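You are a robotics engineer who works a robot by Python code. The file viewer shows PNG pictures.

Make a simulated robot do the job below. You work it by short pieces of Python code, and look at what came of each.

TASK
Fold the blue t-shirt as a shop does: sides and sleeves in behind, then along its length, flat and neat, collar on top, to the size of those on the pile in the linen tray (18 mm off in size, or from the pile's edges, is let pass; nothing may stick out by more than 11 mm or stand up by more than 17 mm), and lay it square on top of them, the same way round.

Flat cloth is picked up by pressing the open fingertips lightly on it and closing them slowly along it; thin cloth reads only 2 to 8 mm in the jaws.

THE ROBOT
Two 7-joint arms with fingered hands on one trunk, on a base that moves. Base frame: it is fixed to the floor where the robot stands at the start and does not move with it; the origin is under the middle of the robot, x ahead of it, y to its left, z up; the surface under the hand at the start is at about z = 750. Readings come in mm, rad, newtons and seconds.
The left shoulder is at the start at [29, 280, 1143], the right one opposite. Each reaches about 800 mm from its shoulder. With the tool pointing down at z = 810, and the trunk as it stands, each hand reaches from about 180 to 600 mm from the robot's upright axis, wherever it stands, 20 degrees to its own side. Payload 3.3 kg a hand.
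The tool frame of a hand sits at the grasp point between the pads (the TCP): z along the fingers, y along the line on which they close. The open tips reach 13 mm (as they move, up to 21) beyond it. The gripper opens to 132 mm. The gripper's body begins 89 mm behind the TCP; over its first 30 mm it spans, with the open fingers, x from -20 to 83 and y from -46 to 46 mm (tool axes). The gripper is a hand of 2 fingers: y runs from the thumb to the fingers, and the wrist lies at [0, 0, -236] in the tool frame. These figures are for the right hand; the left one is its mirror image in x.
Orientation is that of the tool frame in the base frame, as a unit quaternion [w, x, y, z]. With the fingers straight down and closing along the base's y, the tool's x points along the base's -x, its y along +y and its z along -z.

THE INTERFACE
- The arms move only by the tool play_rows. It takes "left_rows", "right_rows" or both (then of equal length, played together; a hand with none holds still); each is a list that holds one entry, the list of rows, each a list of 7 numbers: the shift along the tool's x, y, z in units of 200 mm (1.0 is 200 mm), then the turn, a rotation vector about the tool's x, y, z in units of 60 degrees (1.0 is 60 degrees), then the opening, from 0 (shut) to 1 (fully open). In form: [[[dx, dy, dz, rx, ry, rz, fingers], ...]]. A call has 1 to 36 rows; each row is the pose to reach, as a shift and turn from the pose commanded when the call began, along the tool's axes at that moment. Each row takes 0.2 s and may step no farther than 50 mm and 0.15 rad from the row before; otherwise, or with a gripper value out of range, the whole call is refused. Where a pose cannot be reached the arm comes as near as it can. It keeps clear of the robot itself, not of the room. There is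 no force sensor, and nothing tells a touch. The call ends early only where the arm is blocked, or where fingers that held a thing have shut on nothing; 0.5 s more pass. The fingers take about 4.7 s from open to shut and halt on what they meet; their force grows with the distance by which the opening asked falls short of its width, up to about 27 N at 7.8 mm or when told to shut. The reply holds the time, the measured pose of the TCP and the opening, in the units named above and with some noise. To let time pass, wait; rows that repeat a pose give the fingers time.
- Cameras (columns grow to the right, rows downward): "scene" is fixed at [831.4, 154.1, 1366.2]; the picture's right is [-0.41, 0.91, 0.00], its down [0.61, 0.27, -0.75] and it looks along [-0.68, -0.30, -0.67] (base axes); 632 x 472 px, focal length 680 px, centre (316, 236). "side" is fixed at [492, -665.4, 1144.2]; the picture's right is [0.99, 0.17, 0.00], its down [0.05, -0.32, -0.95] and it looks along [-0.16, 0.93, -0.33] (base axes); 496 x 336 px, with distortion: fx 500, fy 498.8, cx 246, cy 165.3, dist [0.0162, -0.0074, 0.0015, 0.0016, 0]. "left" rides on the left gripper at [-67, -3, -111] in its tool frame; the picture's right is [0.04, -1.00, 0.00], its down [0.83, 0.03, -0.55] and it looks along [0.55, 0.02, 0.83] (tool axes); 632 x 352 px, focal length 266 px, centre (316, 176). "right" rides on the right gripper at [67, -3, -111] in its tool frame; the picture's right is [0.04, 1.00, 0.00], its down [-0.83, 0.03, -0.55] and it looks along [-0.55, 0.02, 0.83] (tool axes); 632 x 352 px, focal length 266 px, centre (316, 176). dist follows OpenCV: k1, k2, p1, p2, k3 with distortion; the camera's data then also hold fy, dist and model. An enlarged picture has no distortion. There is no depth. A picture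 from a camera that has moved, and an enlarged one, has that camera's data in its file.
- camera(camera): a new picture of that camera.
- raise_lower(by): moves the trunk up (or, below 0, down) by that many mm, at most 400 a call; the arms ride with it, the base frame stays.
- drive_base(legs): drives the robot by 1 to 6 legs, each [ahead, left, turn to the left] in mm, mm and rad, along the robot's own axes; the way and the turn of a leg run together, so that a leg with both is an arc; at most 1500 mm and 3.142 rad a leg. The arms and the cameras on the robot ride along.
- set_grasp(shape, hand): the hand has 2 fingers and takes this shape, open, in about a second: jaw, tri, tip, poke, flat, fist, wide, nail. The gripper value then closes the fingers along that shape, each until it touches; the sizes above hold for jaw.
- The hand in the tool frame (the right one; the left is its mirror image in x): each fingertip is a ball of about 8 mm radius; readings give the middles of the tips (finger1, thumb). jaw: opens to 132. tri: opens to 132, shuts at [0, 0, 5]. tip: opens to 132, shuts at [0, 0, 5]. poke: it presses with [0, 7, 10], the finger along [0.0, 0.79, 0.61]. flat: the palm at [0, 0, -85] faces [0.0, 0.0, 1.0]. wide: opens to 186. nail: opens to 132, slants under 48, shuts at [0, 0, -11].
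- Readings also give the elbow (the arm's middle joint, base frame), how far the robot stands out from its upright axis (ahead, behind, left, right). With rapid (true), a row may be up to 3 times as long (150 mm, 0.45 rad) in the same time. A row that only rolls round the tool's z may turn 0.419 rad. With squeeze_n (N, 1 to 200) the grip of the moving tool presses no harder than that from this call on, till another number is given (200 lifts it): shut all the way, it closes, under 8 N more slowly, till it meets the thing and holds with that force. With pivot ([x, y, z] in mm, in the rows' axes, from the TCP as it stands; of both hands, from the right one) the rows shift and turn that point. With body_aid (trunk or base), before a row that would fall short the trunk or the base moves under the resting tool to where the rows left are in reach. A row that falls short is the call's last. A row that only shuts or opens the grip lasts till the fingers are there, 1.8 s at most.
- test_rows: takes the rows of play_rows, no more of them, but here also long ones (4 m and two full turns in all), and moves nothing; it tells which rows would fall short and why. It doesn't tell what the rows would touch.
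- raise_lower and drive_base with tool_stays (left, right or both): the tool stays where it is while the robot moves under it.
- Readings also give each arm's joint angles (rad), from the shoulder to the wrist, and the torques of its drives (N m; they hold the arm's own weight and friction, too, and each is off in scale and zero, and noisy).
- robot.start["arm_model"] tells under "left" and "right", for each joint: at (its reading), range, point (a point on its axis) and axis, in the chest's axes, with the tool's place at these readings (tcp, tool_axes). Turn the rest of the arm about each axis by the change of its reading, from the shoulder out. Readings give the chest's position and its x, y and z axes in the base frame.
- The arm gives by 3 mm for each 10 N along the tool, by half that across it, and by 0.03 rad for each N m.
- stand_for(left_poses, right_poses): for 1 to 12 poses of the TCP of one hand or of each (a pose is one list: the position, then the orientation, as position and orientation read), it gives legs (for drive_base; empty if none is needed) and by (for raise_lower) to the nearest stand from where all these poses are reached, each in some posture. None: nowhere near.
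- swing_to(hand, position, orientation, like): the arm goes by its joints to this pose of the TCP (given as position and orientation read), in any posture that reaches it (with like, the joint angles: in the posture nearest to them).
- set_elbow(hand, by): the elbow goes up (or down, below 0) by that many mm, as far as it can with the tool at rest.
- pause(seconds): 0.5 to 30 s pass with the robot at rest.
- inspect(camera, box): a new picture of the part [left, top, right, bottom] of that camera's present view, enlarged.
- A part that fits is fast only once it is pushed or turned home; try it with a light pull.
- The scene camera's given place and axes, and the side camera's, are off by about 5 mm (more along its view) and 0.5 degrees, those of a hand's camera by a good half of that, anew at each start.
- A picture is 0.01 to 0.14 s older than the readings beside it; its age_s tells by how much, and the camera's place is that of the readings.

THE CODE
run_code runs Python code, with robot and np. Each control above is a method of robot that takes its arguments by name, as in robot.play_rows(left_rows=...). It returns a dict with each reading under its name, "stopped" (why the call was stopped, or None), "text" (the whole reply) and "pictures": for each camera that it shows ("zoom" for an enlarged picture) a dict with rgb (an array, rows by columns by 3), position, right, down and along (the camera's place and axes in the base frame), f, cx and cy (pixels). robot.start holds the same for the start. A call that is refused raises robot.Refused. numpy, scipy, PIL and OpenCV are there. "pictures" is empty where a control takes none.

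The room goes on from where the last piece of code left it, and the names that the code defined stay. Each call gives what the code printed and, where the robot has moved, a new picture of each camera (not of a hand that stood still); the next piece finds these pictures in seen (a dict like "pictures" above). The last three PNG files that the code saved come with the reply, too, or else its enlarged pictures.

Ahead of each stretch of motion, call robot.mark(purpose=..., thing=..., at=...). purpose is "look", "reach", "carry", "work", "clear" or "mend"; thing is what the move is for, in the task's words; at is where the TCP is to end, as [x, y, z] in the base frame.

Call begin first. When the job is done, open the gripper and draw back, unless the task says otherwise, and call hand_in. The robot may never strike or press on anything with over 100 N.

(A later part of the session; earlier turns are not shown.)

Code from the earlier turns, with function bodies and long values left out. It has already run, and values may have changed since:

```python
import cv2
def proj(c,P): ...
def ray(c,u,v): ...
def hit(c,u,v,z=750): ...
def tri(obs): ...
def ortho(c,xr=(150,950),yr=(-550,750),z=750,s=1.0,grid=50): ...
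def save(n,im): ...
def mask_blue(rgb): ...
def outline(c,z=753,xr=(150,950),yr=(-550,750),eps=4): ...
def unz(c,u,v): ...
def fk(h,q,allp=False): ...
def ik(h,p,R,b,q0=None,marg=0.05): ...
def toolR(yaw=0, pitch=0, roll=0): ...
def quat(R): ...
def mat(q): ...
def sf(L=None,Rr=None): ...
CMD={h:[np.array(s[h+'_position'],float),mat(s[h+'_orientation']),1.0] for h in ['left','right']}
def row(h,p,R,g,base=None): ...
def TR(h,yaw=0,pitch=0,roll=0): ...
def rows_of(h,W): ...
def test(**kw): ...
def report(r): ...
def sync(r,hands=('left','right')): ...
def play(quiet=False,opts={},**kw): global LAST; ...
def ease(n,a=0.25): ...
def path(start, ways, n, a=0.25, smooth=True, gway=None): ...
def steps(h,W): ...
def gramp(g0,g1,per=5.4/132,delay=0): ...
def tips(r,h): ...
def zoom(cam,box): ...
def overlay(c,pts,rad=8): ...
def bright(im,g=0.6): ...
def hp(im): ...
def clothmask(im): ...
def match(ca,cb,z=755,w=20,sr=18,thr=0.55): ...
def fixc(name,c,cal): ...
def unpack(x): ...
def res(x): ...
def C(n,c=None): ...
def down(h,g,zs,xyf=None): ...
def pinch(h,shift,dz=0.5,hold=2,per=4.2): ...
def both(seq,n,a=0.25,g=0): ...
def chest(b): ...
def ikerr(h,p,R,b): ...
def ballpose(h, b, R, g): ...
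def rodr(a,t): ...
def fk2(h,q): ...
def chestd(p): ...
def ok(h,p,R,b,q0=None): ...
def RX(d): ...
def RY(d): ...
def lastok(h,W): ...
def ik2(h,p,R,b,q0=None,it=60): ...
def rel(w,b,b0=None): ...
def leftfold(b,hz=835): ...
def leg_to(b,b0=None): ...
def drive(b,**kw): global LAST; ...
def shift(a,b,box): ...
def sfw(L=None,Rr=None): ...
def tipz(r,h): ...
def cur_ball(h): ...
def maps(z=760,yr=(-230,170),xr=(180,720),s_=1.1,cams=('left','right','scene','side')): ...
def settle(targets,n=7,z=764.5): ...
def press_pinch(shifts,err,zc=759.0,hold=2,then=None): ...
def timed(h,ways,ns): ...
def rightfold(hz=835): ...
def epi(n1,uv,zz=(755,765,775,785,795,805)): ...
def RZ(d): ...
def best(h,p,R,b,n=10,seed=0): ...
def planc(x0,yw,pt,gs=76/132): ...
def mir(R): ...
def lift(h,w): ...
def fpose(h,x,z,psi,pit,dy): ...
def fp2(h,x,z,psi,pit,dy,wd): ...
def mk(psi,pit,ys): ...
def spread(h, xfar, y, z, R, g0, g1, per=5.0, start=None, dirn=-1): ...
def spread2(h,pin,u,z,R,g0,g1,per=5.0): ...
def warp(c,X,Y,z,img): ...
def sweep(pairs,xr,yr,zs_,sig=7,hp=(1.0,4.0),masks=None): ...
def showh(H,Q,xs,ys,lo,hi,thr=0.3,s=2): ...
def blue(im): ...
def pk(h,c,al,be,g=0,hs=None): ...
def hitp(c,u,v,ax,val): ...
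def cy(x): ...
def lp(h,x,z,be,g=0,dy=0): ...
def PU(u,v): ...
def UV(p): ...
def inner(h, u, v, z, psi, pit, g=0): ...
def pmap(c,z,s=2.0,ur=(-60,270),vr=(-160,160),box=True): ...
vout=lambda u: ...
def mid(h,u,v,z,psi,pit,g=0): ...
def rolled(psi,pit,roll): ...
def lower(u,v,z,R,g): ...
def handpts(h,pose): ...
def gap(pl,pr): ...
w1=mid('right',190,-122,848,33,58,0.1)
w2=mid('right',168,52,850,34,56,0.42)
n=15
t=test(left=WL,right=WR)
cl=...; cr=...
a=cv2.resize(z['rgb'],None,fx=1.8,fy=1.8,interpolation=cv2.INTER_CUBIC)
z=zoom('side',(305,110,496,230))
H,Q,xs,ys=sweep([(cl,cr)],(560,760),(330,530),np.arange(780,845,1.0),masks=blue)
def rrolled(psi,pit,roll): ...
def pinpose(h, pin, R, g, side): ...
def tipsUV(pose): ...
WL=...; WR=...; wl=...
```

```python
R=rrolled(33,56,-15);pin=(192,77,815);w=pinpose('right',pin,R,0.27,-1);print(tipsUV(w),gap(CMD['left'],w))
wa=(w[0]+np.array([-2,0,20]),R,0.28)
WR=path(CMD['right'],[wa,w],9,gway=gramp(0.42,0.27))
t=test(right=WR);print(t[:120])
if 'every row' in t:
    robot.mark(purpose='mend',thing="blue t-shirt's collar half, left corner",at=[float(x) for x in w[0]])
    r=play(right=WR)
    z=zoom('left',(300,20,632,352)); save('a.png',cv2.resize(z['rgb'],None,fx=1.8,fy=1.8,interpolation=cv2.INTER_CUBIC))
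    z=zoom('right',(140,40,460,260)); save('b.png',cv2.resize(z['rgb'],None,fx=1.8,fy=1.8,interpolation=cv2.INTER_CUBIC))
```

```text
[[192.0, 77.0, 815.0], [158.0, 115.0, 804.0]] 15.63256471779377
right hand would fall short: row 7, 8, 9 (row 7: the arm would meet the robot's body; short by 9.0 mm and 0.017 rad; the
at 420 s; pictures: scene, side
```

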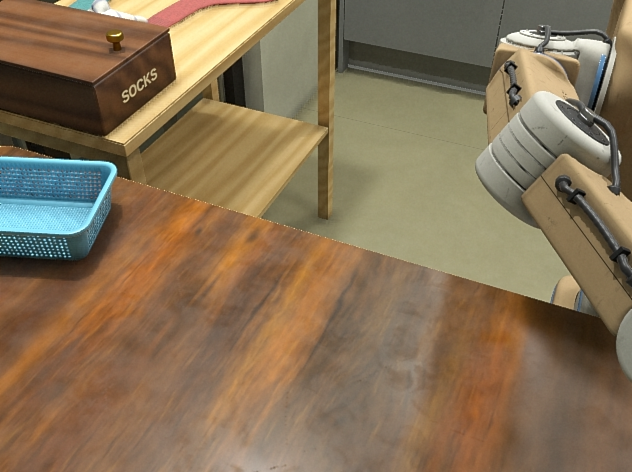

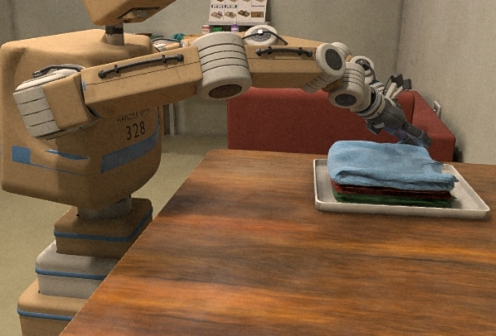

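```python
res={}
for psi,pit in ((34,56),(36,57),(38,58),(34,59),(40,56),(38,61)):
    R=rrolled(psi,pit,-15);pin=(192,77,815);w=pinpose('right',pin,R,0.27,-1)
    wa=(w[0]+np.array([-2,0,20]),R,0.28)
    WR=path(CMD['right'],[wa,w],9,gway=gramp(0.42,0.27))
    WR+=[pinpose('right',pin,R,g,-1) for g in np.linspace(0.27,0,8)[1:]]
    R2=rrolled(psi,pit+8,-5)
    WR+=path(WR[-1],[ballpose('right',np.r_[PU(176,66),850],rrolled(psi,pit+4,-10),0),ballpose('right',np.r_[PU(150,28),892],R2,0)],9)
    print(psi,pit,tipsUV(w),round(gap(CMD['left'],w)),test(right=WR)[:130].replace('\n',' '))
```

```text
34 56 [[192.0, 77.0, 815.0], [158.0, 115.0, 804.0]] 16 right hand would fall short: row 9, 10, 11, 12, 13, 14, 15, 16, 17 (row 9: the arm would meet the robot's body; short by 6.0 mm an
36 57 [[192.0, 77.0, 815.0], [156.0, 113.0, 804.0]] 18 right hand would fall short: row 16 (row 16: the arm would meet the robot's body; short by 5.0 mm and 0.0 rad; another posture of 
38 58 [[192.0, 77.0, 815.0], [155.0, 112.0, 804.0]] 19 every row is in reach right fingertips at the last pose, as now bent (base frame): [[687.0, 376.0, 894.0], [637.0, 426.0, 889.0]]
34 59 [[192.0, 77.0, 815.0], [158.0, 115.0, 803.0]] 16 every row is in reach right fingertips at the last pose, as now bent (base frame): [[685.0, 374.0, 894.0], [639.0, 427.0, 889.0]]
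40 56 [[192.0, 77.0, 815.0], [154.0, 111.0, 804.0]] 21 right hand would fall short: row 12, 13, 14, 15, 16, 17 (row 12: the arm would meet the robot's body; short by 5.0 mm and 0.0 rad;
38 61 [[192.0, 77.0, 815.0], [156.0, 113.0, 803.0]] 19 every row is in reach right fingertips at the last pose, as now bent (base frame): [[687.0, 376.0, 894.0], [637.0, 426.0, 889.0]]
at 420 s; pictures: scene, side
```

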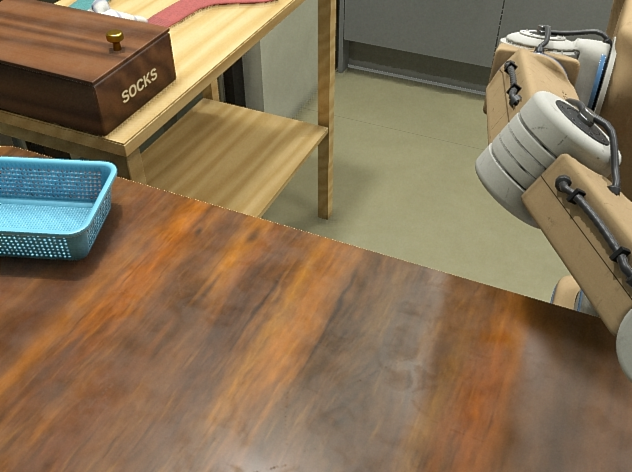

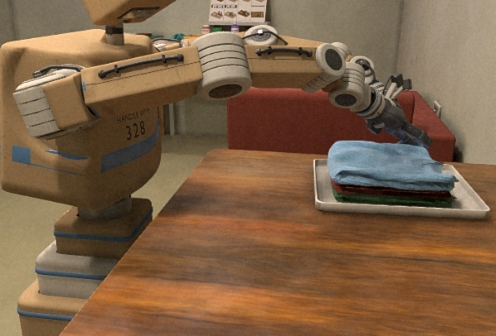

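```python
psi,pit=35,59
RP=rrolled(psi,pit,-14);pin=(192,77,815);w=pinpose('right',pin,RP,0.27,-1)
wa=(w[0]+np.array([-2,0,20]),RP,0.28)
WR=path(CMD['right'],[wa,w],9,gway=gramp(0.42,0.27))
t=test(right=WR);print(t[:120],tipsUV(w))
if 'every row' in t:
    robot.mark(purpose='mend',thing="blue t-shirt's collar half, left corner",at=[float(x) for x in w[0]])
    r=play(right=WR)
    z=zoom('left',(300,20,632,352)); save('a.png',cv2.resize(z['rgb'],None,fx=1.8,fy=1.8,interpolation=cv2.INTER_CUBIC))
    z=zoom('right',(140,40,460,260)); save('b.png',cv2.resize(z['rgb'],None,fx=1.8,fy=1.8,interpolation=cv2.INTER_CUBIC))
```

```text
every row is in reach
right fingertips at the last pose, as now bent (base frame): [[706.0, 447.0, 816.0], [655.0, 494.0 [[192.0, 77.0, 815.0], [158.0, 115.0, 804.0]]
left [700.2 526.8 810. ] err [-2.3  0.5 -0.1] rot [-0.004 -0.005 -0.   ] w 9.5 [[-0.3, 6.2, 1.4], [-0.3, -10.1, 2.1]] q [1.932, 0.243, -2.211, 0.733, -0.232, 0.531, -2.503] tq [19.27, 0.35, 5.02, -3.64, 0.92, -0.23, -0.14] elb [299.0, 707.0, 1012.0]
right [678.  467.6 811.9] err [ 1.3 -0.5 -0.3] rot [ 0.    -0.002  0.003] w 35.4 [[-0.5, 25.0, 5.0], [0.7, -25.9, 4.9]] q [1.881, -0.218, -2.194, 0.634, -0.267, 0.152, -2.754] tq [16.7, 1.36, 2.94, -2.2, 0.74, -0.41, -0.08] elb [305.0, 184.0, 996.0]
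t 422.5 stopped None base [-29.5, 366.3, 0.024] chest [7.5, 372.5, 968.3] [0.9884, 0.0233, -0.1499]
at 423 s; pictures: scene, right, side, a.png, b.png
```

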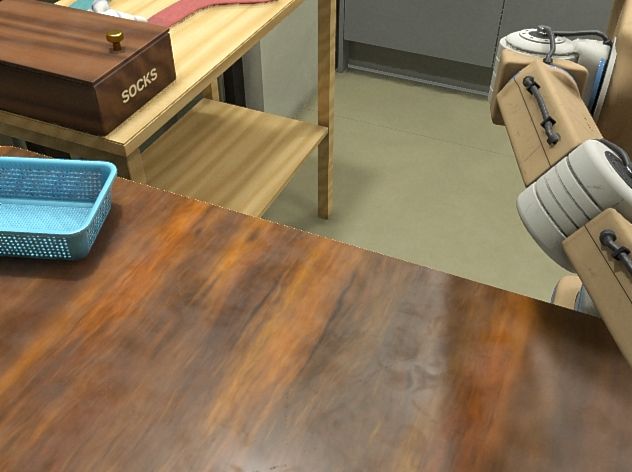

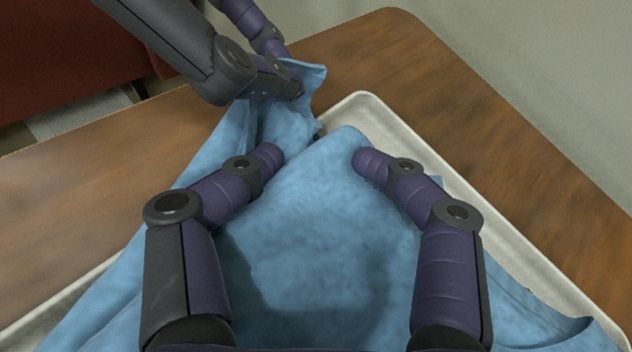

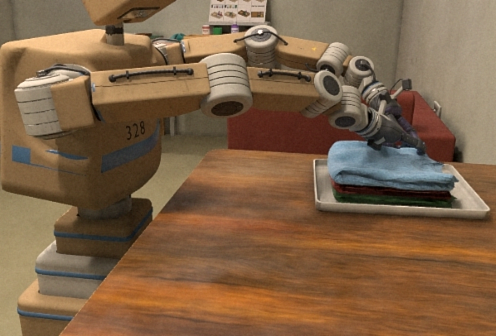

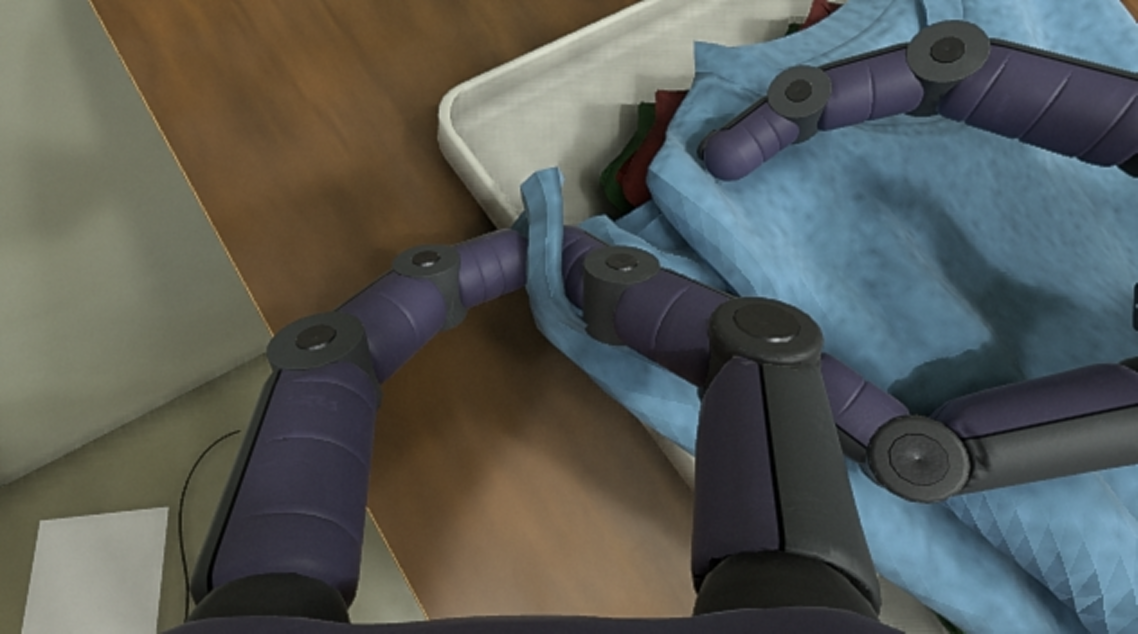

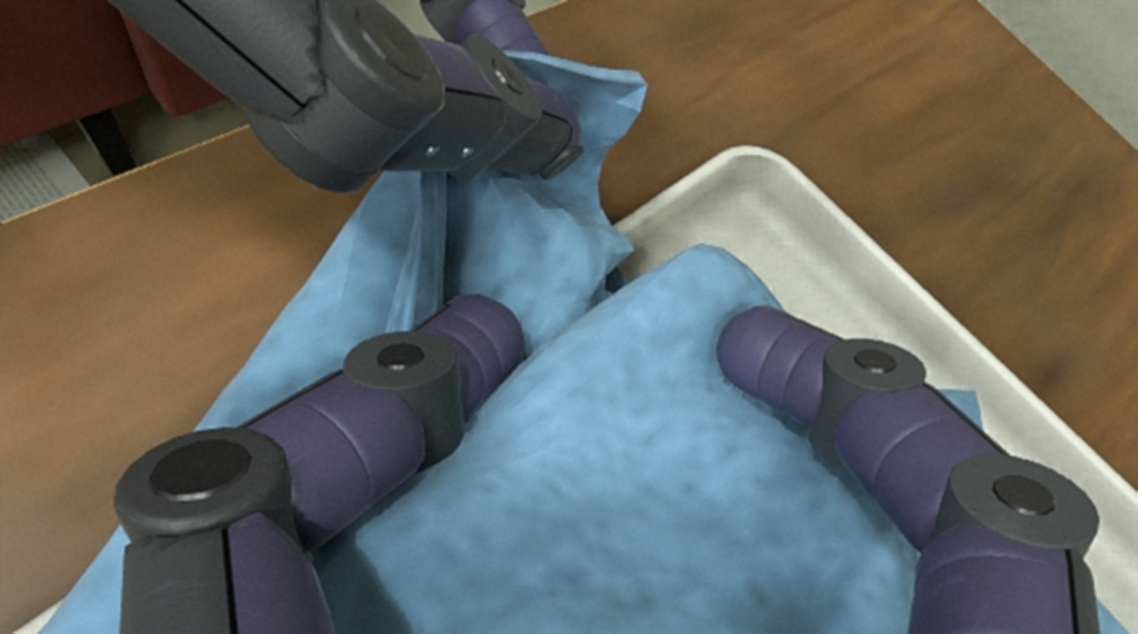

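```python
gs=np.r_[np.linspace(0.27,0,8)[1:],0,0]
WR=[pinpose('right',(192-5*(1-g/0.27),77,815-4*(1-g/0.27)),RP,g,-1) for g in gs]
print(tipsUV(WR[-1]))
t=test(right=WR);print(t[:120])
if 'every row' in t:
    r=play(right=WR)
    z=zoom('left',(300,20,632,352)); save('a.png',cv2.resize(z['rgb'],None,fx=1.8,fy=1.8,interpolation=cv2.INTER_CUBIC))
    z=zoom('right',(140,40,460,260)); save('b.png',cv2.resize(z['rgb'],None,fx=1.8,fy=1.8,interpolation=cv2.INTER_CUBIC))
```

```text
[[187.0, 77.0, 811.0], [176.0, 89.0, 808.0]]
every row is in reach
right fingertips at the last pose, as now bent (base frame): [[707.0, 442.0, 814.0], [670.0, 475.0
left [700.2 526.7 809.9] err [-2.3  0.4 -0.2] rot [-0.004 -0.005 -0.   ] w 9.5 [[-0.3, 6.2, 1.4], [-0.3, -10.1, 2.1]] q [1.932, 0.243, -2.211, 0.731, -0.23, 0.532, -2.503] tq [19.36, 0.36, 4.4, -3.46, 0.79, -0.29, -0.13] elb [299.0, 707.0, 1012.0]
right [686.  455.9 811.1] err [ 1.3 -0.  -0.8] rot [ 0.    -0.002  0.003] w 14.6 [[0.1, 6.1, 0.5], [1.1, -11.2, 2.2]] q [1.868, -0.206, -2.204, 0.599, -0.251, 0.188, -2.768] tq [16.24, 2.22, 2.56, -2.75, 0.46, -0.53, -0.11] elb [306.0, 180.0, 993.0]
t 424.8 stopped None base [-29.5, 366.3, 0.024] chest [7.5, 372.5, 968.3] [0.9884, 0.0233, -0.1499]
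at 425 s; pictures: scene, right, side, a.png, b.png
```

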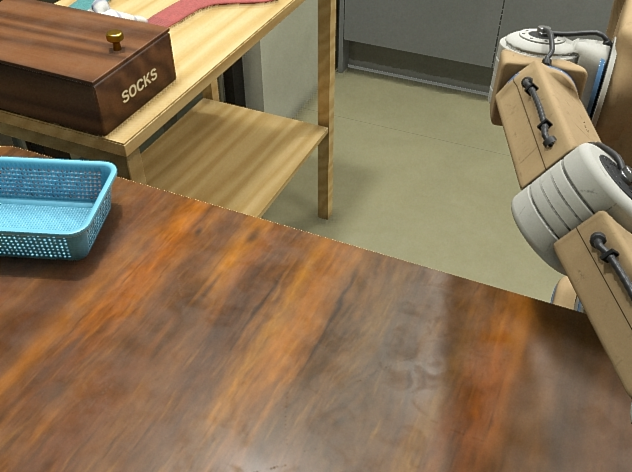

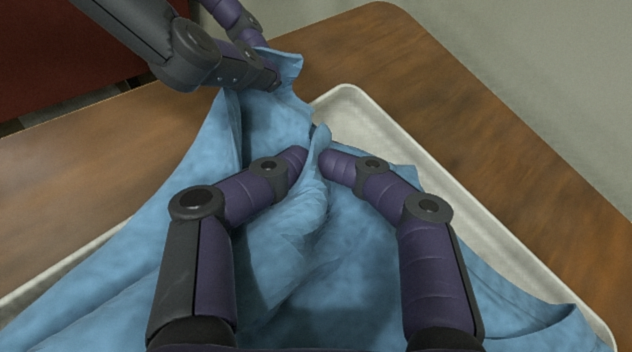

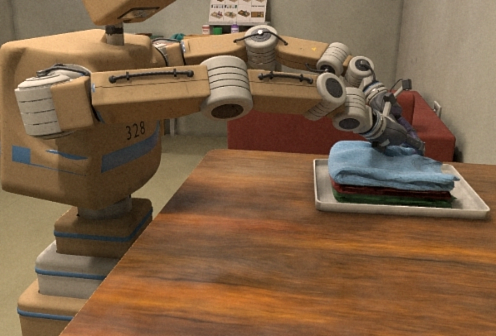

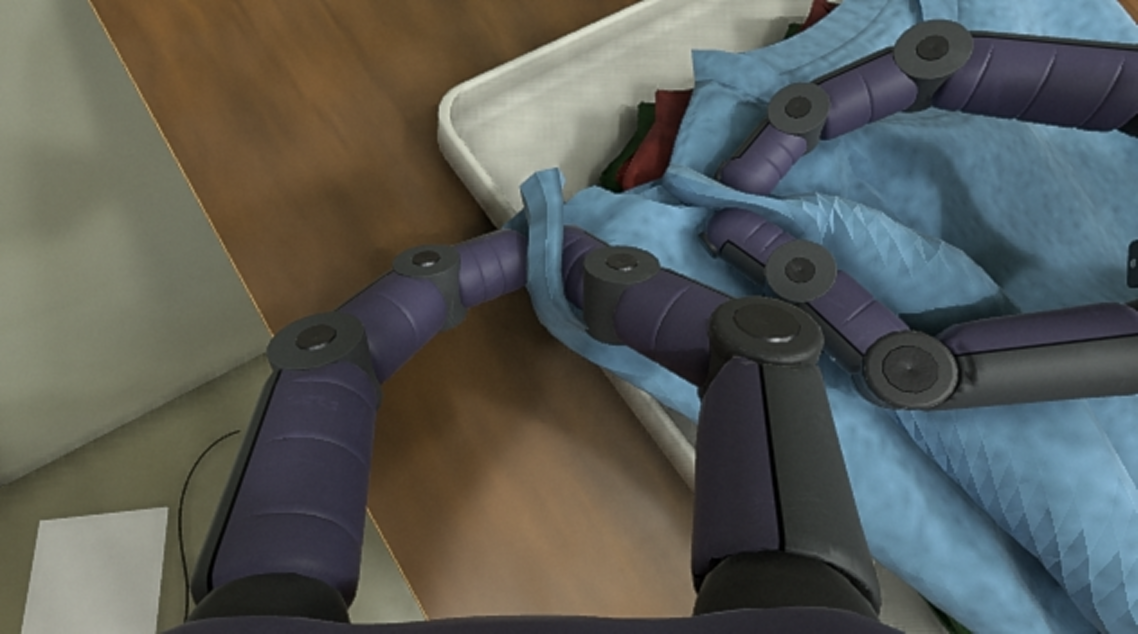

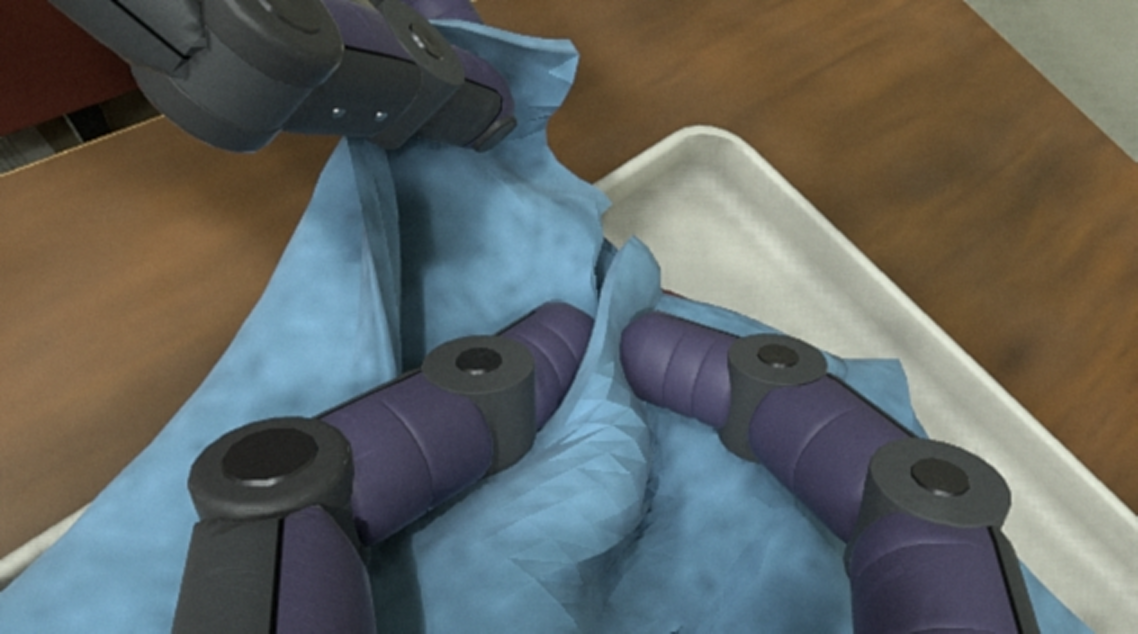

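```python
GR=[CMD['right'][0].copy(),CMD['right'][1].copy(),0.0]
wa=ballpose('right',np.r_[PU(176,70),845],rrolled(35,61,-8),0);wb=ballpose('right',np.r_[PU(155,36),885],rrolled(33,66,5),0)
WR=path(CMD['right'],[wa,wb],10)
t=test(right=WR);print(t[:120])
if 'every row' in t:
    robot.mark(purpose='mend',thing="blue t-shirt's collar half, left corner",at=[float(x) for x in wb[0]])
    r=play(right=WR)
    z=robot.camera(camera='left')['pictures']['left']; save('a.png',cv2.resize(z['rgb'],None,fx=1.8,fy=1.8,interpolation=cv2.INTER_CUBIC))
    z=zoom('side',(305,100,496,230)); save('c.png',cv2.resize(z['rgb'],None,fx=2,fy=2,interpolation=cv2.INTER_CUBIC))
```

```text
every row is in reach
right fingertips at the last pose, as now bent (base frame): [[668.0, 402.0, 885.0], [658.0, 417.0
left [700.3 526.5 810. ] err [-2.2  0.2 -0.1] rot [-0.002 -0.003  0.002] w 9.5 [[-0.3, 6.2, 1.4], [-0.3, -10.1, 2.1]] q [1.932, 0.243, -2.211, 0.731, -0.232, 0.532, -2.503] tq [19.09, 0.17, 5.01, -3.24, 0.85, -0.18, -0.16] elb [299.0, 707.0, 1012.0]
right [662.3 406.8 885.9] err [-0.   0.2 -1.1] rot [-0.006 -0.002  0.001] w 11.9 [[-0.1, 5.5, 1.9], [-0.1, -11.5, 2.4]] q [2.042, 0.143, -2.0, 1.189, -0.309, -0.14, -2.503] tq [15.85, 1.08, 5.31, -1.84, 1.09, -0.45, -0.07] elb [309.0, 83.0, 1049.0]
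t 429.7 stopped None base [-29.5, 366.3, 0.024] chest [7.6, 372.1, 968.3] [0.9884, 0.0233, -0.15]
at 430 s; pictures: scene, right, side, a.png, c.png
```

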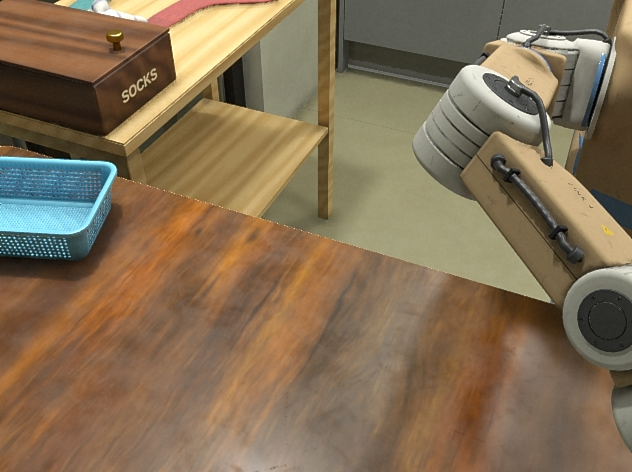

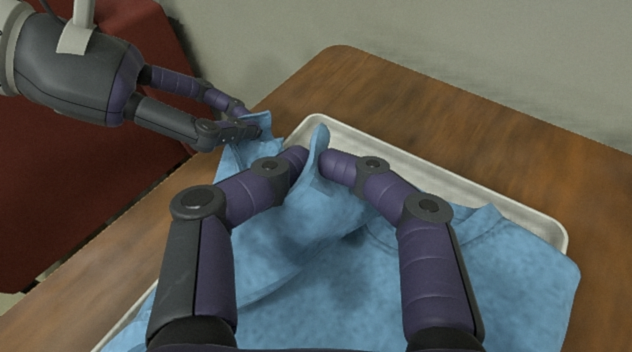

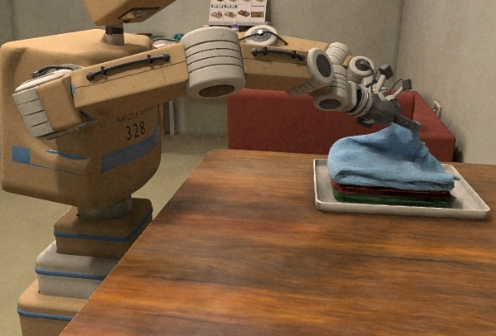

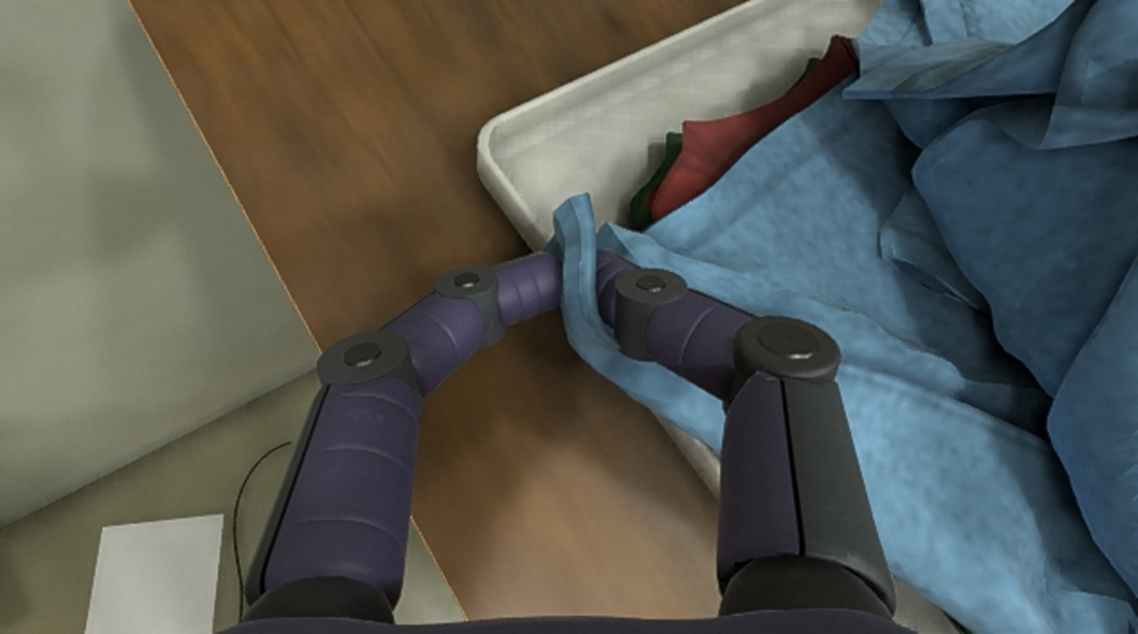

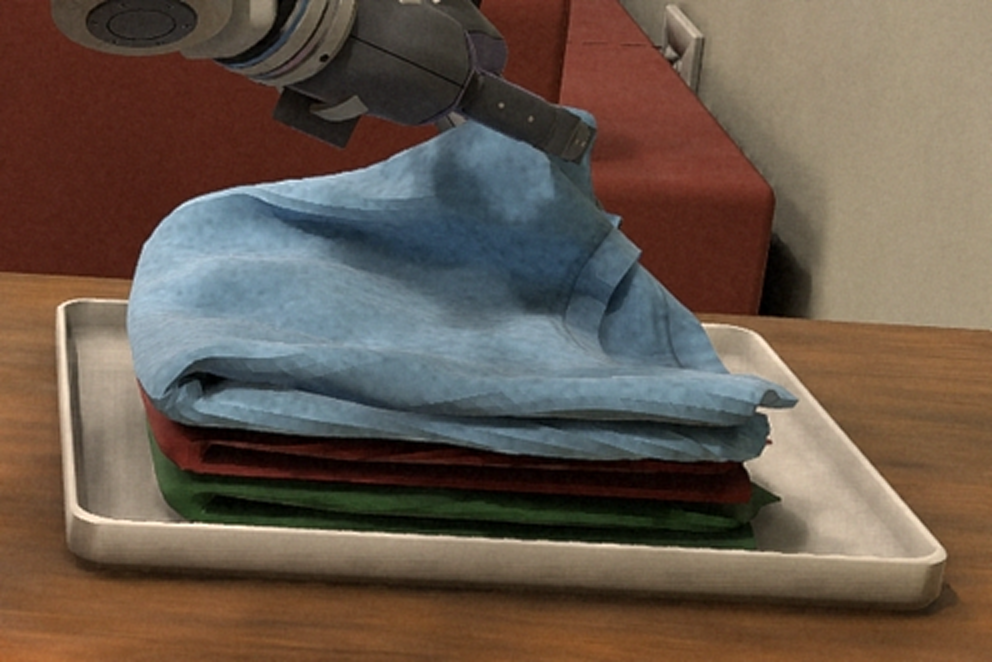

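```python
cl=C('left',robot.camera(camera='left')['pictures']['left']);cr=C('right',robot.camera(camera='right')['pictures']['right'])
save('a.png',np.hstack([pmap(cl,797,ur=(20,270),vr=(-120,200)),pmap(cr,797,ur=(20,270),vr=(-120,200))]))
z=zoom('left',(330,0,632,352)); a=cv2.resize(z['rgb'],None,fx=2,fy=2,interpolation=cv2.INTER_CUBIC);save('b.png',np.clip((a/255.)**0.7*255,0,255).astype(np.uint8))
```

```text
at 430 s; pictures: a.png, b.png
```

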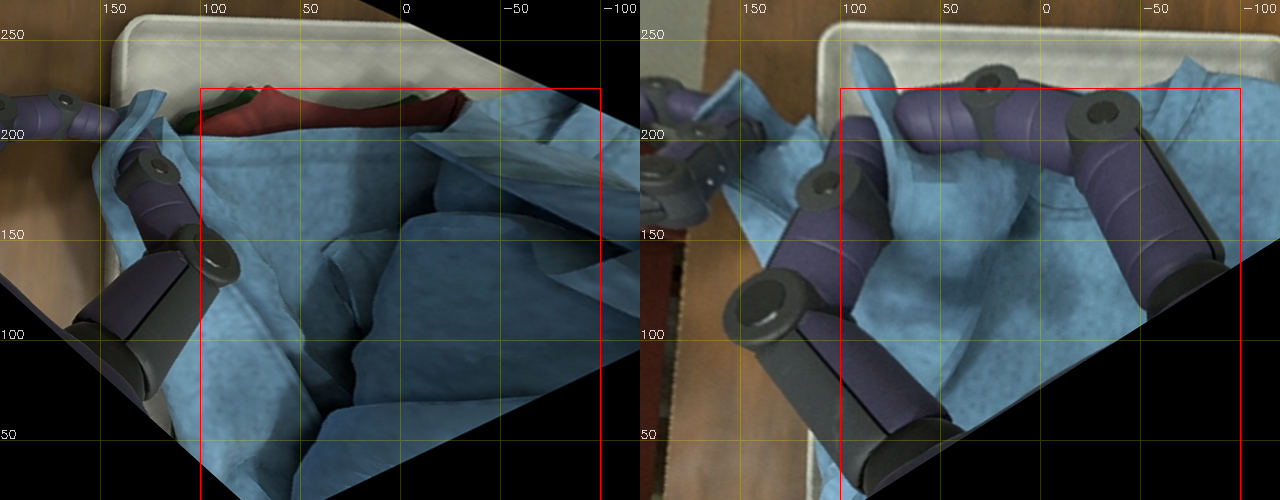

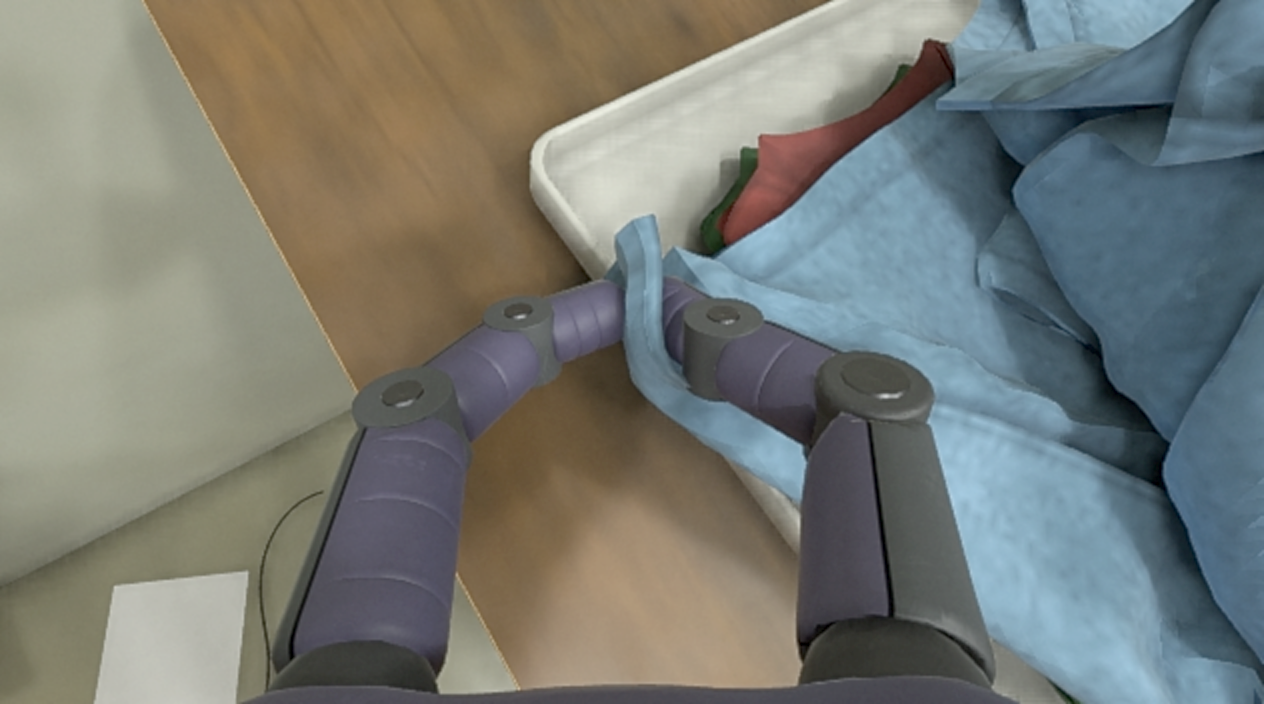

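```python
wr=ballpose('right',np.r_[PU(140,16),894],rrolled(31,67,8),0)
for psi in (50,54):
    l1=ballpose('left',np.r_[PU(208,116),826],rolled(psi-1,52,-14),0)
    l2=ballpose('left',np.r_[PU(208,76),828],rolled(psi,53,-8),0)
    l3=ballpose('left',np.r_[PU(201,40),812],rolled(psi,54,-3),0)
    n=13
    WL=path(CMD['left'],[l1,l2,l3],n);WR=path(CMD['right'],[wr],7);WR+=[WR[-1]]*(n-7)
    t=test(left=WL,right=WR);print(psi,t[:200],[round(gap(a,b)) for a,b in zip(WL,WR)])
```

```text
50 every row is in reach
left fingertips at the last pose, as now bent (base frame): [[711.0, 424.0, 814.0], [701.0, 413.0, 814.0]]
right fingertips at the last pose, as now bent (base frame): [[654.0, 3 [85, 83, 79, 73, 68, 61, 52, 43, 35, 31, 30, 30, 30]
54 left hand would fall short: row 7, 8, 9, 10, 11, 12, 13 (row 7: the arm is stretched; short by 13.0 mm and 0.035 rad; the last pose is in reach with the trunk moved by -50.0 mm; with body_aid the robo [85, 85, 83, 79, 75, 68, 59, 48, 39, 34, 33, 33, 33]
at 430 s; pictures: scene, side
```

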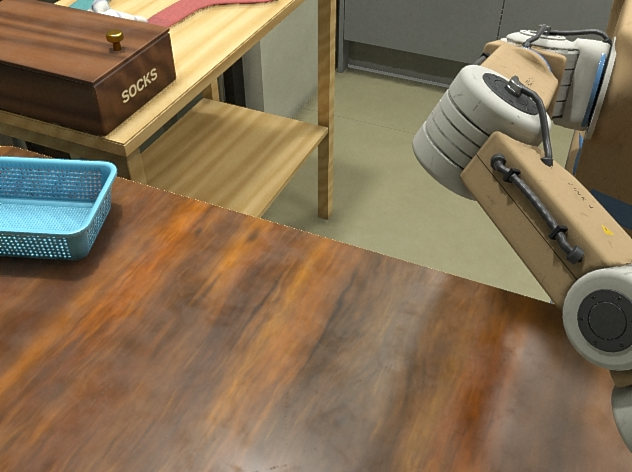

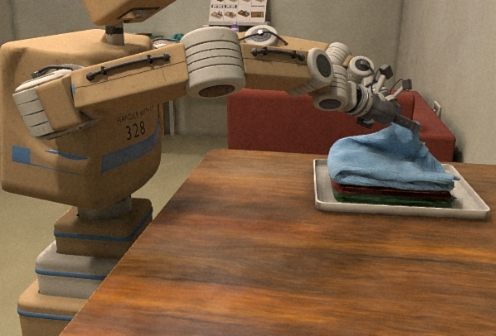

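```python
psi=47
wr=ballpose('right',np.r_[PU(142,20),893],rrolled(31,67,8),0)
l1=ballpose('left',np.r_[PU(208,116),826],rolled(psi,52,-14),0)
l2=ballpose('left',np.r_[PU(208,76),828],rolled(psi,53,-8),0)
l3=ballpose('left',np.r_[PU(201,42),812],rolled(psi,54,-3),0)
n=13
WL=path(CMD['left'],[l1,l2,l3],n);WR=path(CMD['right'],[wr],7);WR+=[WR[-1]]*(n-7)
t=test(left=WL,right=WR);print(t[:100],min(gap(a,b) for a,b in zip(WL,WR)))
if 'every row' in t:
    robot.mark(purpose='mend',thing="blue t-shirt's lower side flap",at=[float(x) for x in l3[0]])
    r=play(left=WL,right=WR)
    cl=C('left',robot.camera(camera='left')['pictures']['left']);cr=C('right',robot.camera(camera='right')['pictures']['right'])
    save('a.png',np.hstack([pmap(cl,800,ur=(20,270),vr=(-120,200)),pmap(cr,800,ur=(20,270),vr=(-120,200))]))
    save('b.png',cv2.resize(cl['rgb'],None,fx=1.8,fy=1.8,interpolation=cv2.INTER_CUBIC))
```

```text
every row is in reach
left fingertips at the last pose, as now bent (base frame): [[711.0, 426.0, 81 25.308919806624658
left [706.2 422.8 815. ] err [-1.9  0.4  0.1] rot [-0.002  0.002  0.003] w 9.2 [[-0.3, 6.2, 1.4], [-0.3, -10.1, 2.1]] q [1.901, -0.017, -2.279, 0.576, -0.187, 0.469, -2.546] tq [19.62, 0.51, 4.38, -3.59, 0.92, -0.33, -0.19] elb [305.0, 632.0, 1002.0]
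right [651.4 388.7 894.4] err [ 0.6 -0.8 -0.6] rot [-0.003 -0.    -0.001] w 11.9 [[-0.1, 5.5, 1.9], [-0.1, -11.5, 2.4]] q [2.068, 0.22, -1.974, 1.328, -0.34, -0.236, -2.431] tq [15.68, 1.21, 5.69, -1.48, 1.08, -0.43, -0.09] elb [305.0, 60.0, 1056.0]
t 433.2 stopped None base [-29.5, 366.3, 0.024] chest [7.6, 371.5, 968.3] [0.9884, 0.0234, -0.1499]
at 433 s; pictures: scene, right, left, side, a.png, b.png
```

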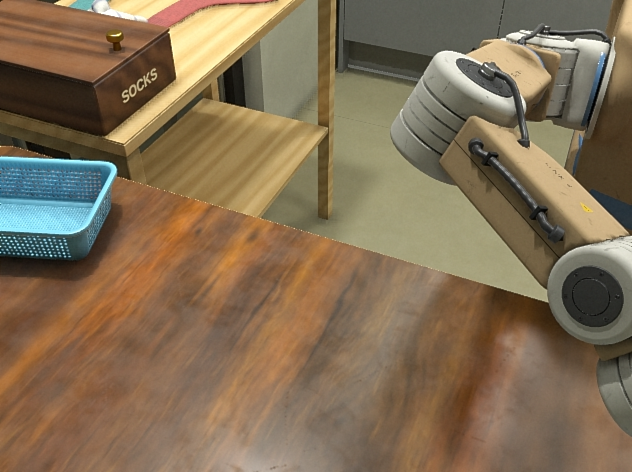

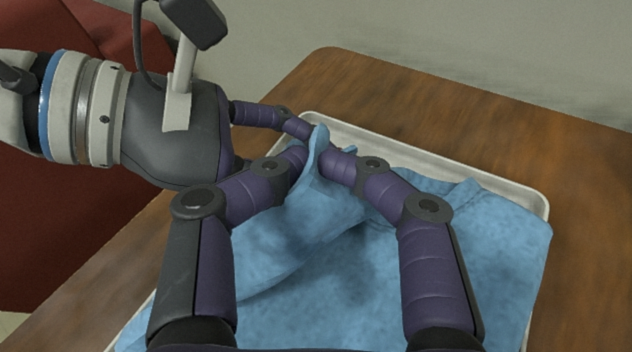

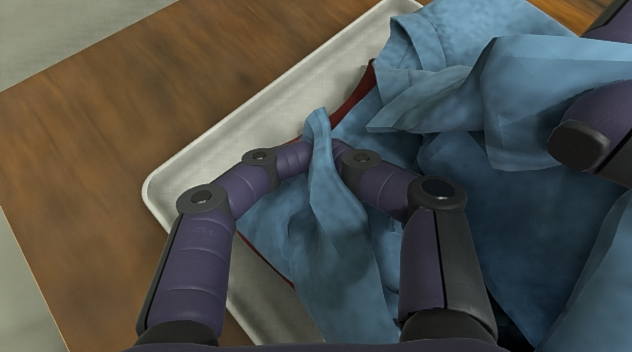

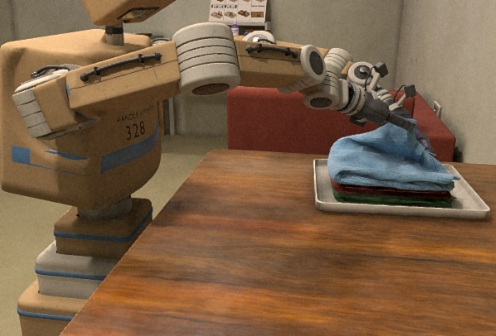

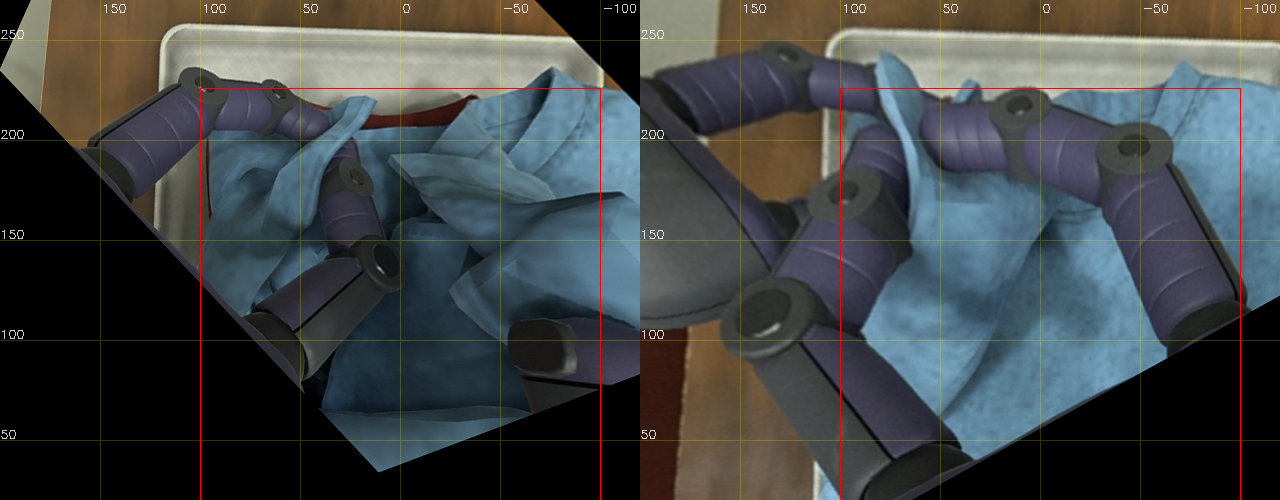

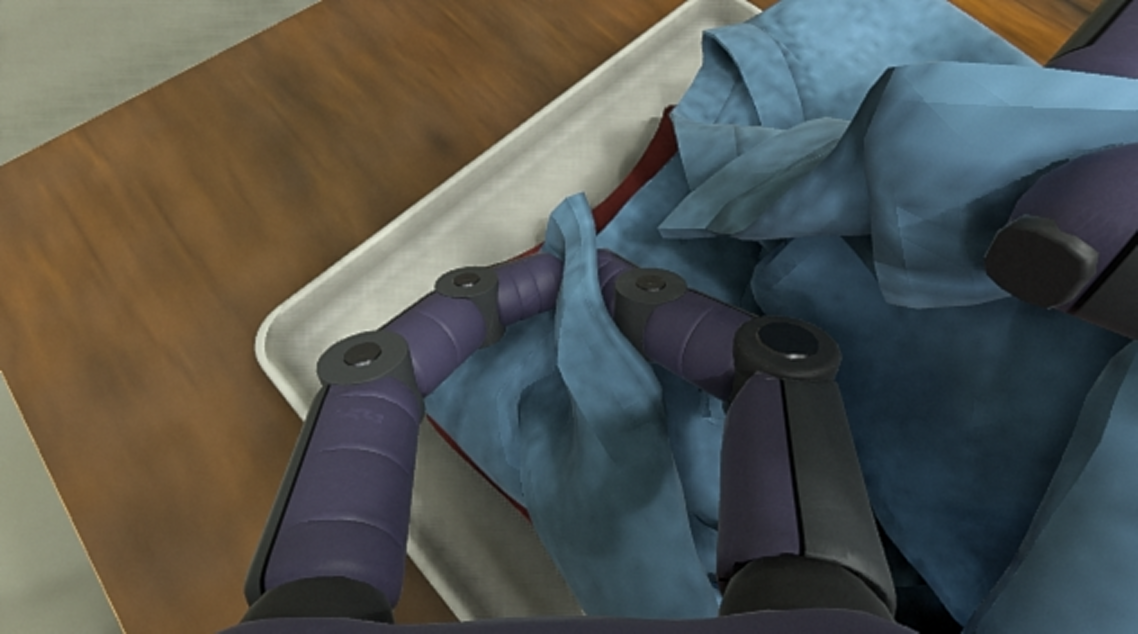

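```python
p,R,g=CMD['left']
WL=[(p+np.array([0,0,0.]),R,0.05),(p,R,0.09),(p+np.array([0,0,2.]),R,0.13)]
l1=ballpose('left',np.r_[PU(203,44),838],rolled(47,55,-3),0.13)
l2=ballpose('left',np.r_[PU(170,92),852],rolled(45,50,-3),0.0)
W2=path(WL[-1],[l1,l2],9,gway=gramp(0.13,0.0,delay=5));WL+=W2
t=test(left=WL);print(t[:100],min(gap(a,CMD['right']) for a in WL))
if 'every row' in t:
    robot.mark(purpose='mend',thing="blue t-shirt's lower side flap",at=[float(x) for x in l2[0]])
    r=play(left=WL)
    cl=C('left',robot.camera(camera='left')['pictures']['left']);cr=C('right',robot.camera(camera='right')['pictures']['right'])
    save('a.png',np.hstack([pmap(cl,800,ur=(0,270),vr=(-120,200)),pmap(cr,800,ur=(0,270),vr=(-120,200))]))
    save('b.png',cv2.resize(cl['rgb'],None,fx=1.8,fy=1.8,interpolation=cv2.INTER_CUBIC))
```

```text
every row is in reach
left fingertips at the last pose, as now bent (base frame): [[675.0, 473.0, 85 3.3322793536266992
left [669. 470. 856.] err [-3.6  1.   0.8] rot [-0.004  0.    -0.003] w 0.0 [[-0.2, 4.7, 5.5], [0.1, -6.8, 3.7]] q [2.143, 0.194, -2.269, 1.012, -0.304, 0.374, -2.515] tq [17.54, -0.01, 5.28, -4.17, 0.75, -0.19, -0.13] elb [286.0, 693.0, 1070.0]
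right [651.4 388.9 894.3] err [ 0.6 -0.6 -0.7] rot [-0.004  0.001 -0.001] w 11.9 [[-0.1, 5.5, 1.9], [-0.1, -11.5, 2.4]] q [2.066, 0.22, -1.974, 1.326, -0.34, -0.236, -2.431] tq [16.09, 0.94, 5.72, -1.34, 1.05, -0.45, -0.05] elb [305.0, 60.0, 1056.0]
t 436.3 stopped None base [-29.5, 366.3, 0.024] chest [7.5, 371.7, 968.3] [0.9884, 0.0234, -0.1498]
at 436 s; pictures: scene, left, side, a.png, b.png
```

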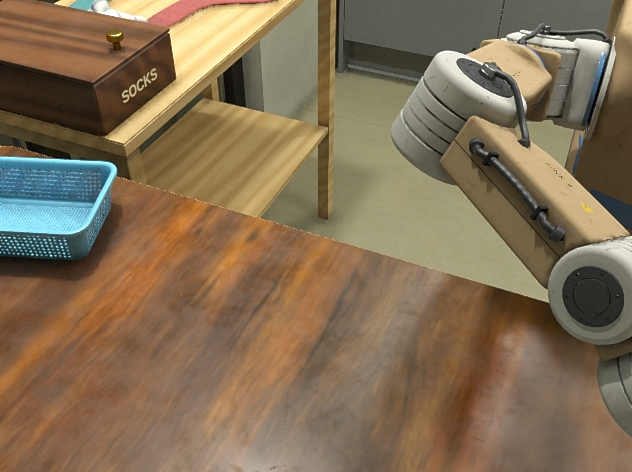

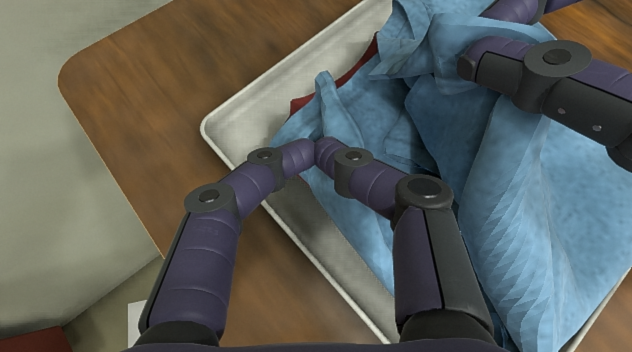

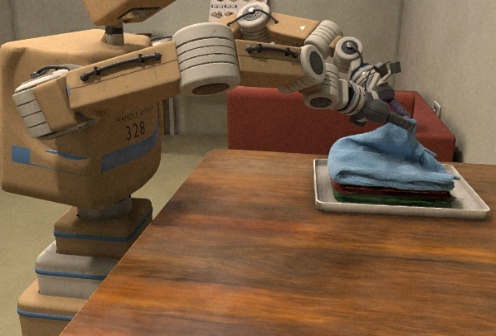

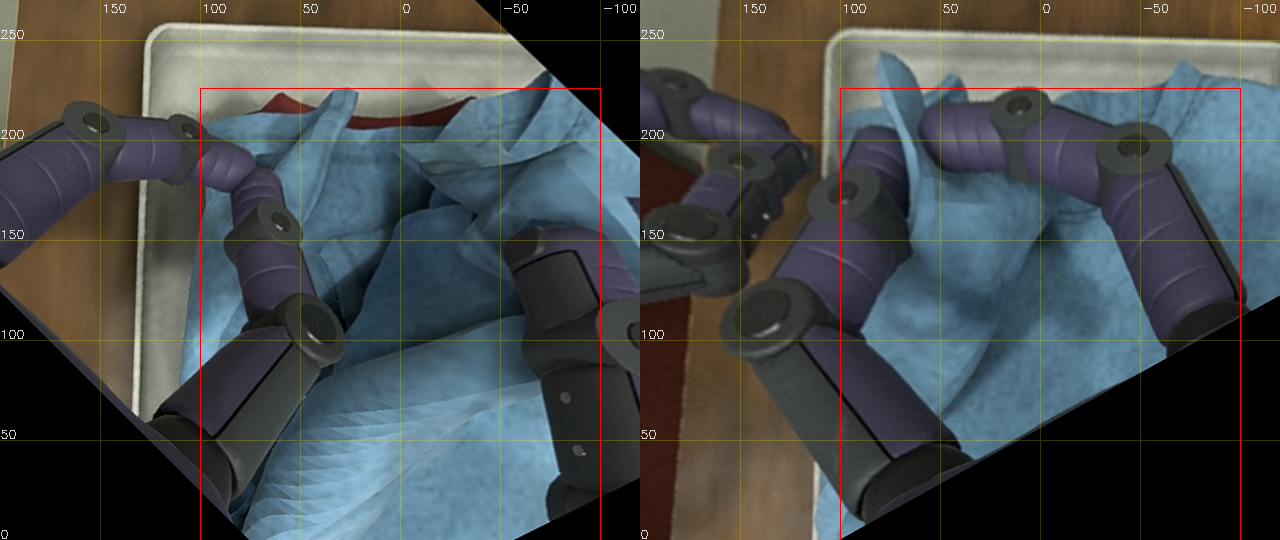

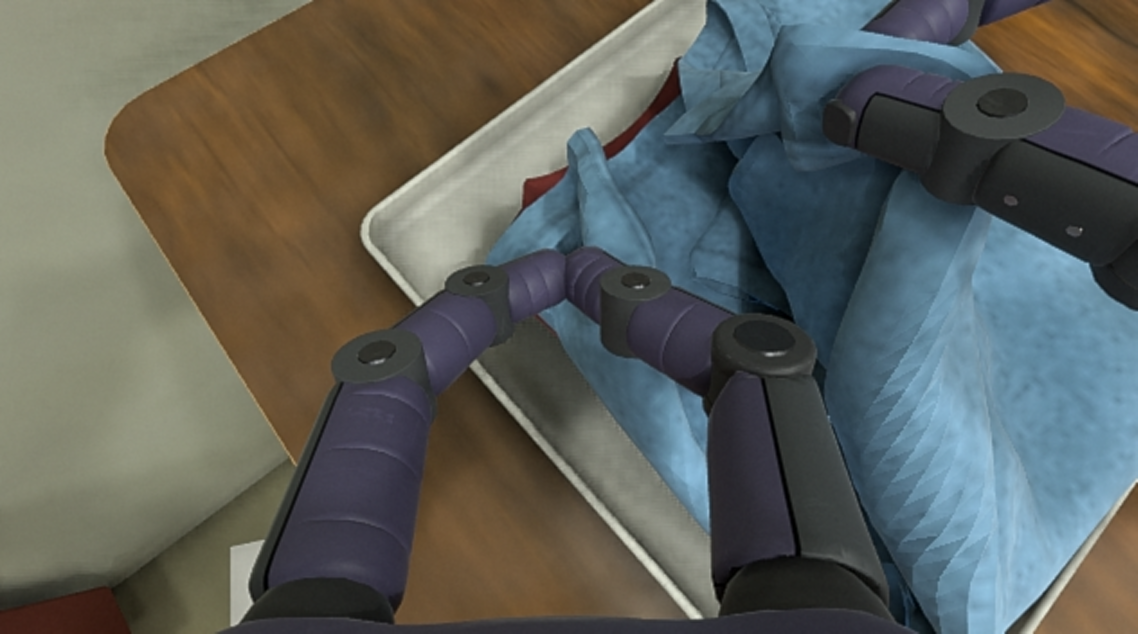

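```python
ways=[inner('left',70,128,835,43,48),inner('left',8,122,808,42,46),inner('left',30,106,803,42,46),inner('left',140,106,803,43,49),
      inner('left',180,98,822,45,52),inner('left',194,70,820,46,53),inner('left',198,34,813,47,54),inner('left',196,28,806,47,54)]
WL=timed('left',ways,[5,4,3,7,3,2,4,2])
t=test(left=WL);print(t[:300],min(gap(a,CMD['right']) for a in WL))
print(np.array([np.r_[UV(w[0]),w[0][2]] for w in WL]).round().tolist())
```

```text
every row is in reach
left fingertips at the last pose, as now bent (base frame): [[713.0, 416.0, 807.0], [704.0, 406.0, 807.0]] 19.90679587352679
[[165.0, 96.0, 855.0], [159.0, 100.0, 854.0], [148.0, 107.0, 853.0], [134.0, 115.0, 851.0], [115.0, 124.0, 848.0], [94.0, 132.0, 844.0], [72.0, 136.0, 838.0], [48.0, 137.0, 830.0], [24.0, 135.0, 820.0], [11.0, 131.0, 812.0], [14.0, 124.0, 809.0], [25.0, 116.0, 807.0], [38.0, 114.0, 806.0], [55.0, 114.0, 806.0], [75.0, 114.0, 806.0], [97.0, 115.0, 806.0], [119.0, 115.0, 806.0], [139.0, 114.0, 806.0], [157.0, 112.0, 811.0], [174.0, 109.0, 822.0], [187.0, 102.0, 825.0], [196.0, 81.0, 823.0], [199.0, 67.0, 822.0], [200.0, 54.0, 820.0], [201.0, 45.0, 817.0], [201.0, 41.0, 815.0], [200.0, 38.0, 813.0], [199.0, 37.0, 811.0], [199.0, 36.0, 809.0], [199.0, 36.0, 809.0]]
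at 438 s; pictures: scene, side
```

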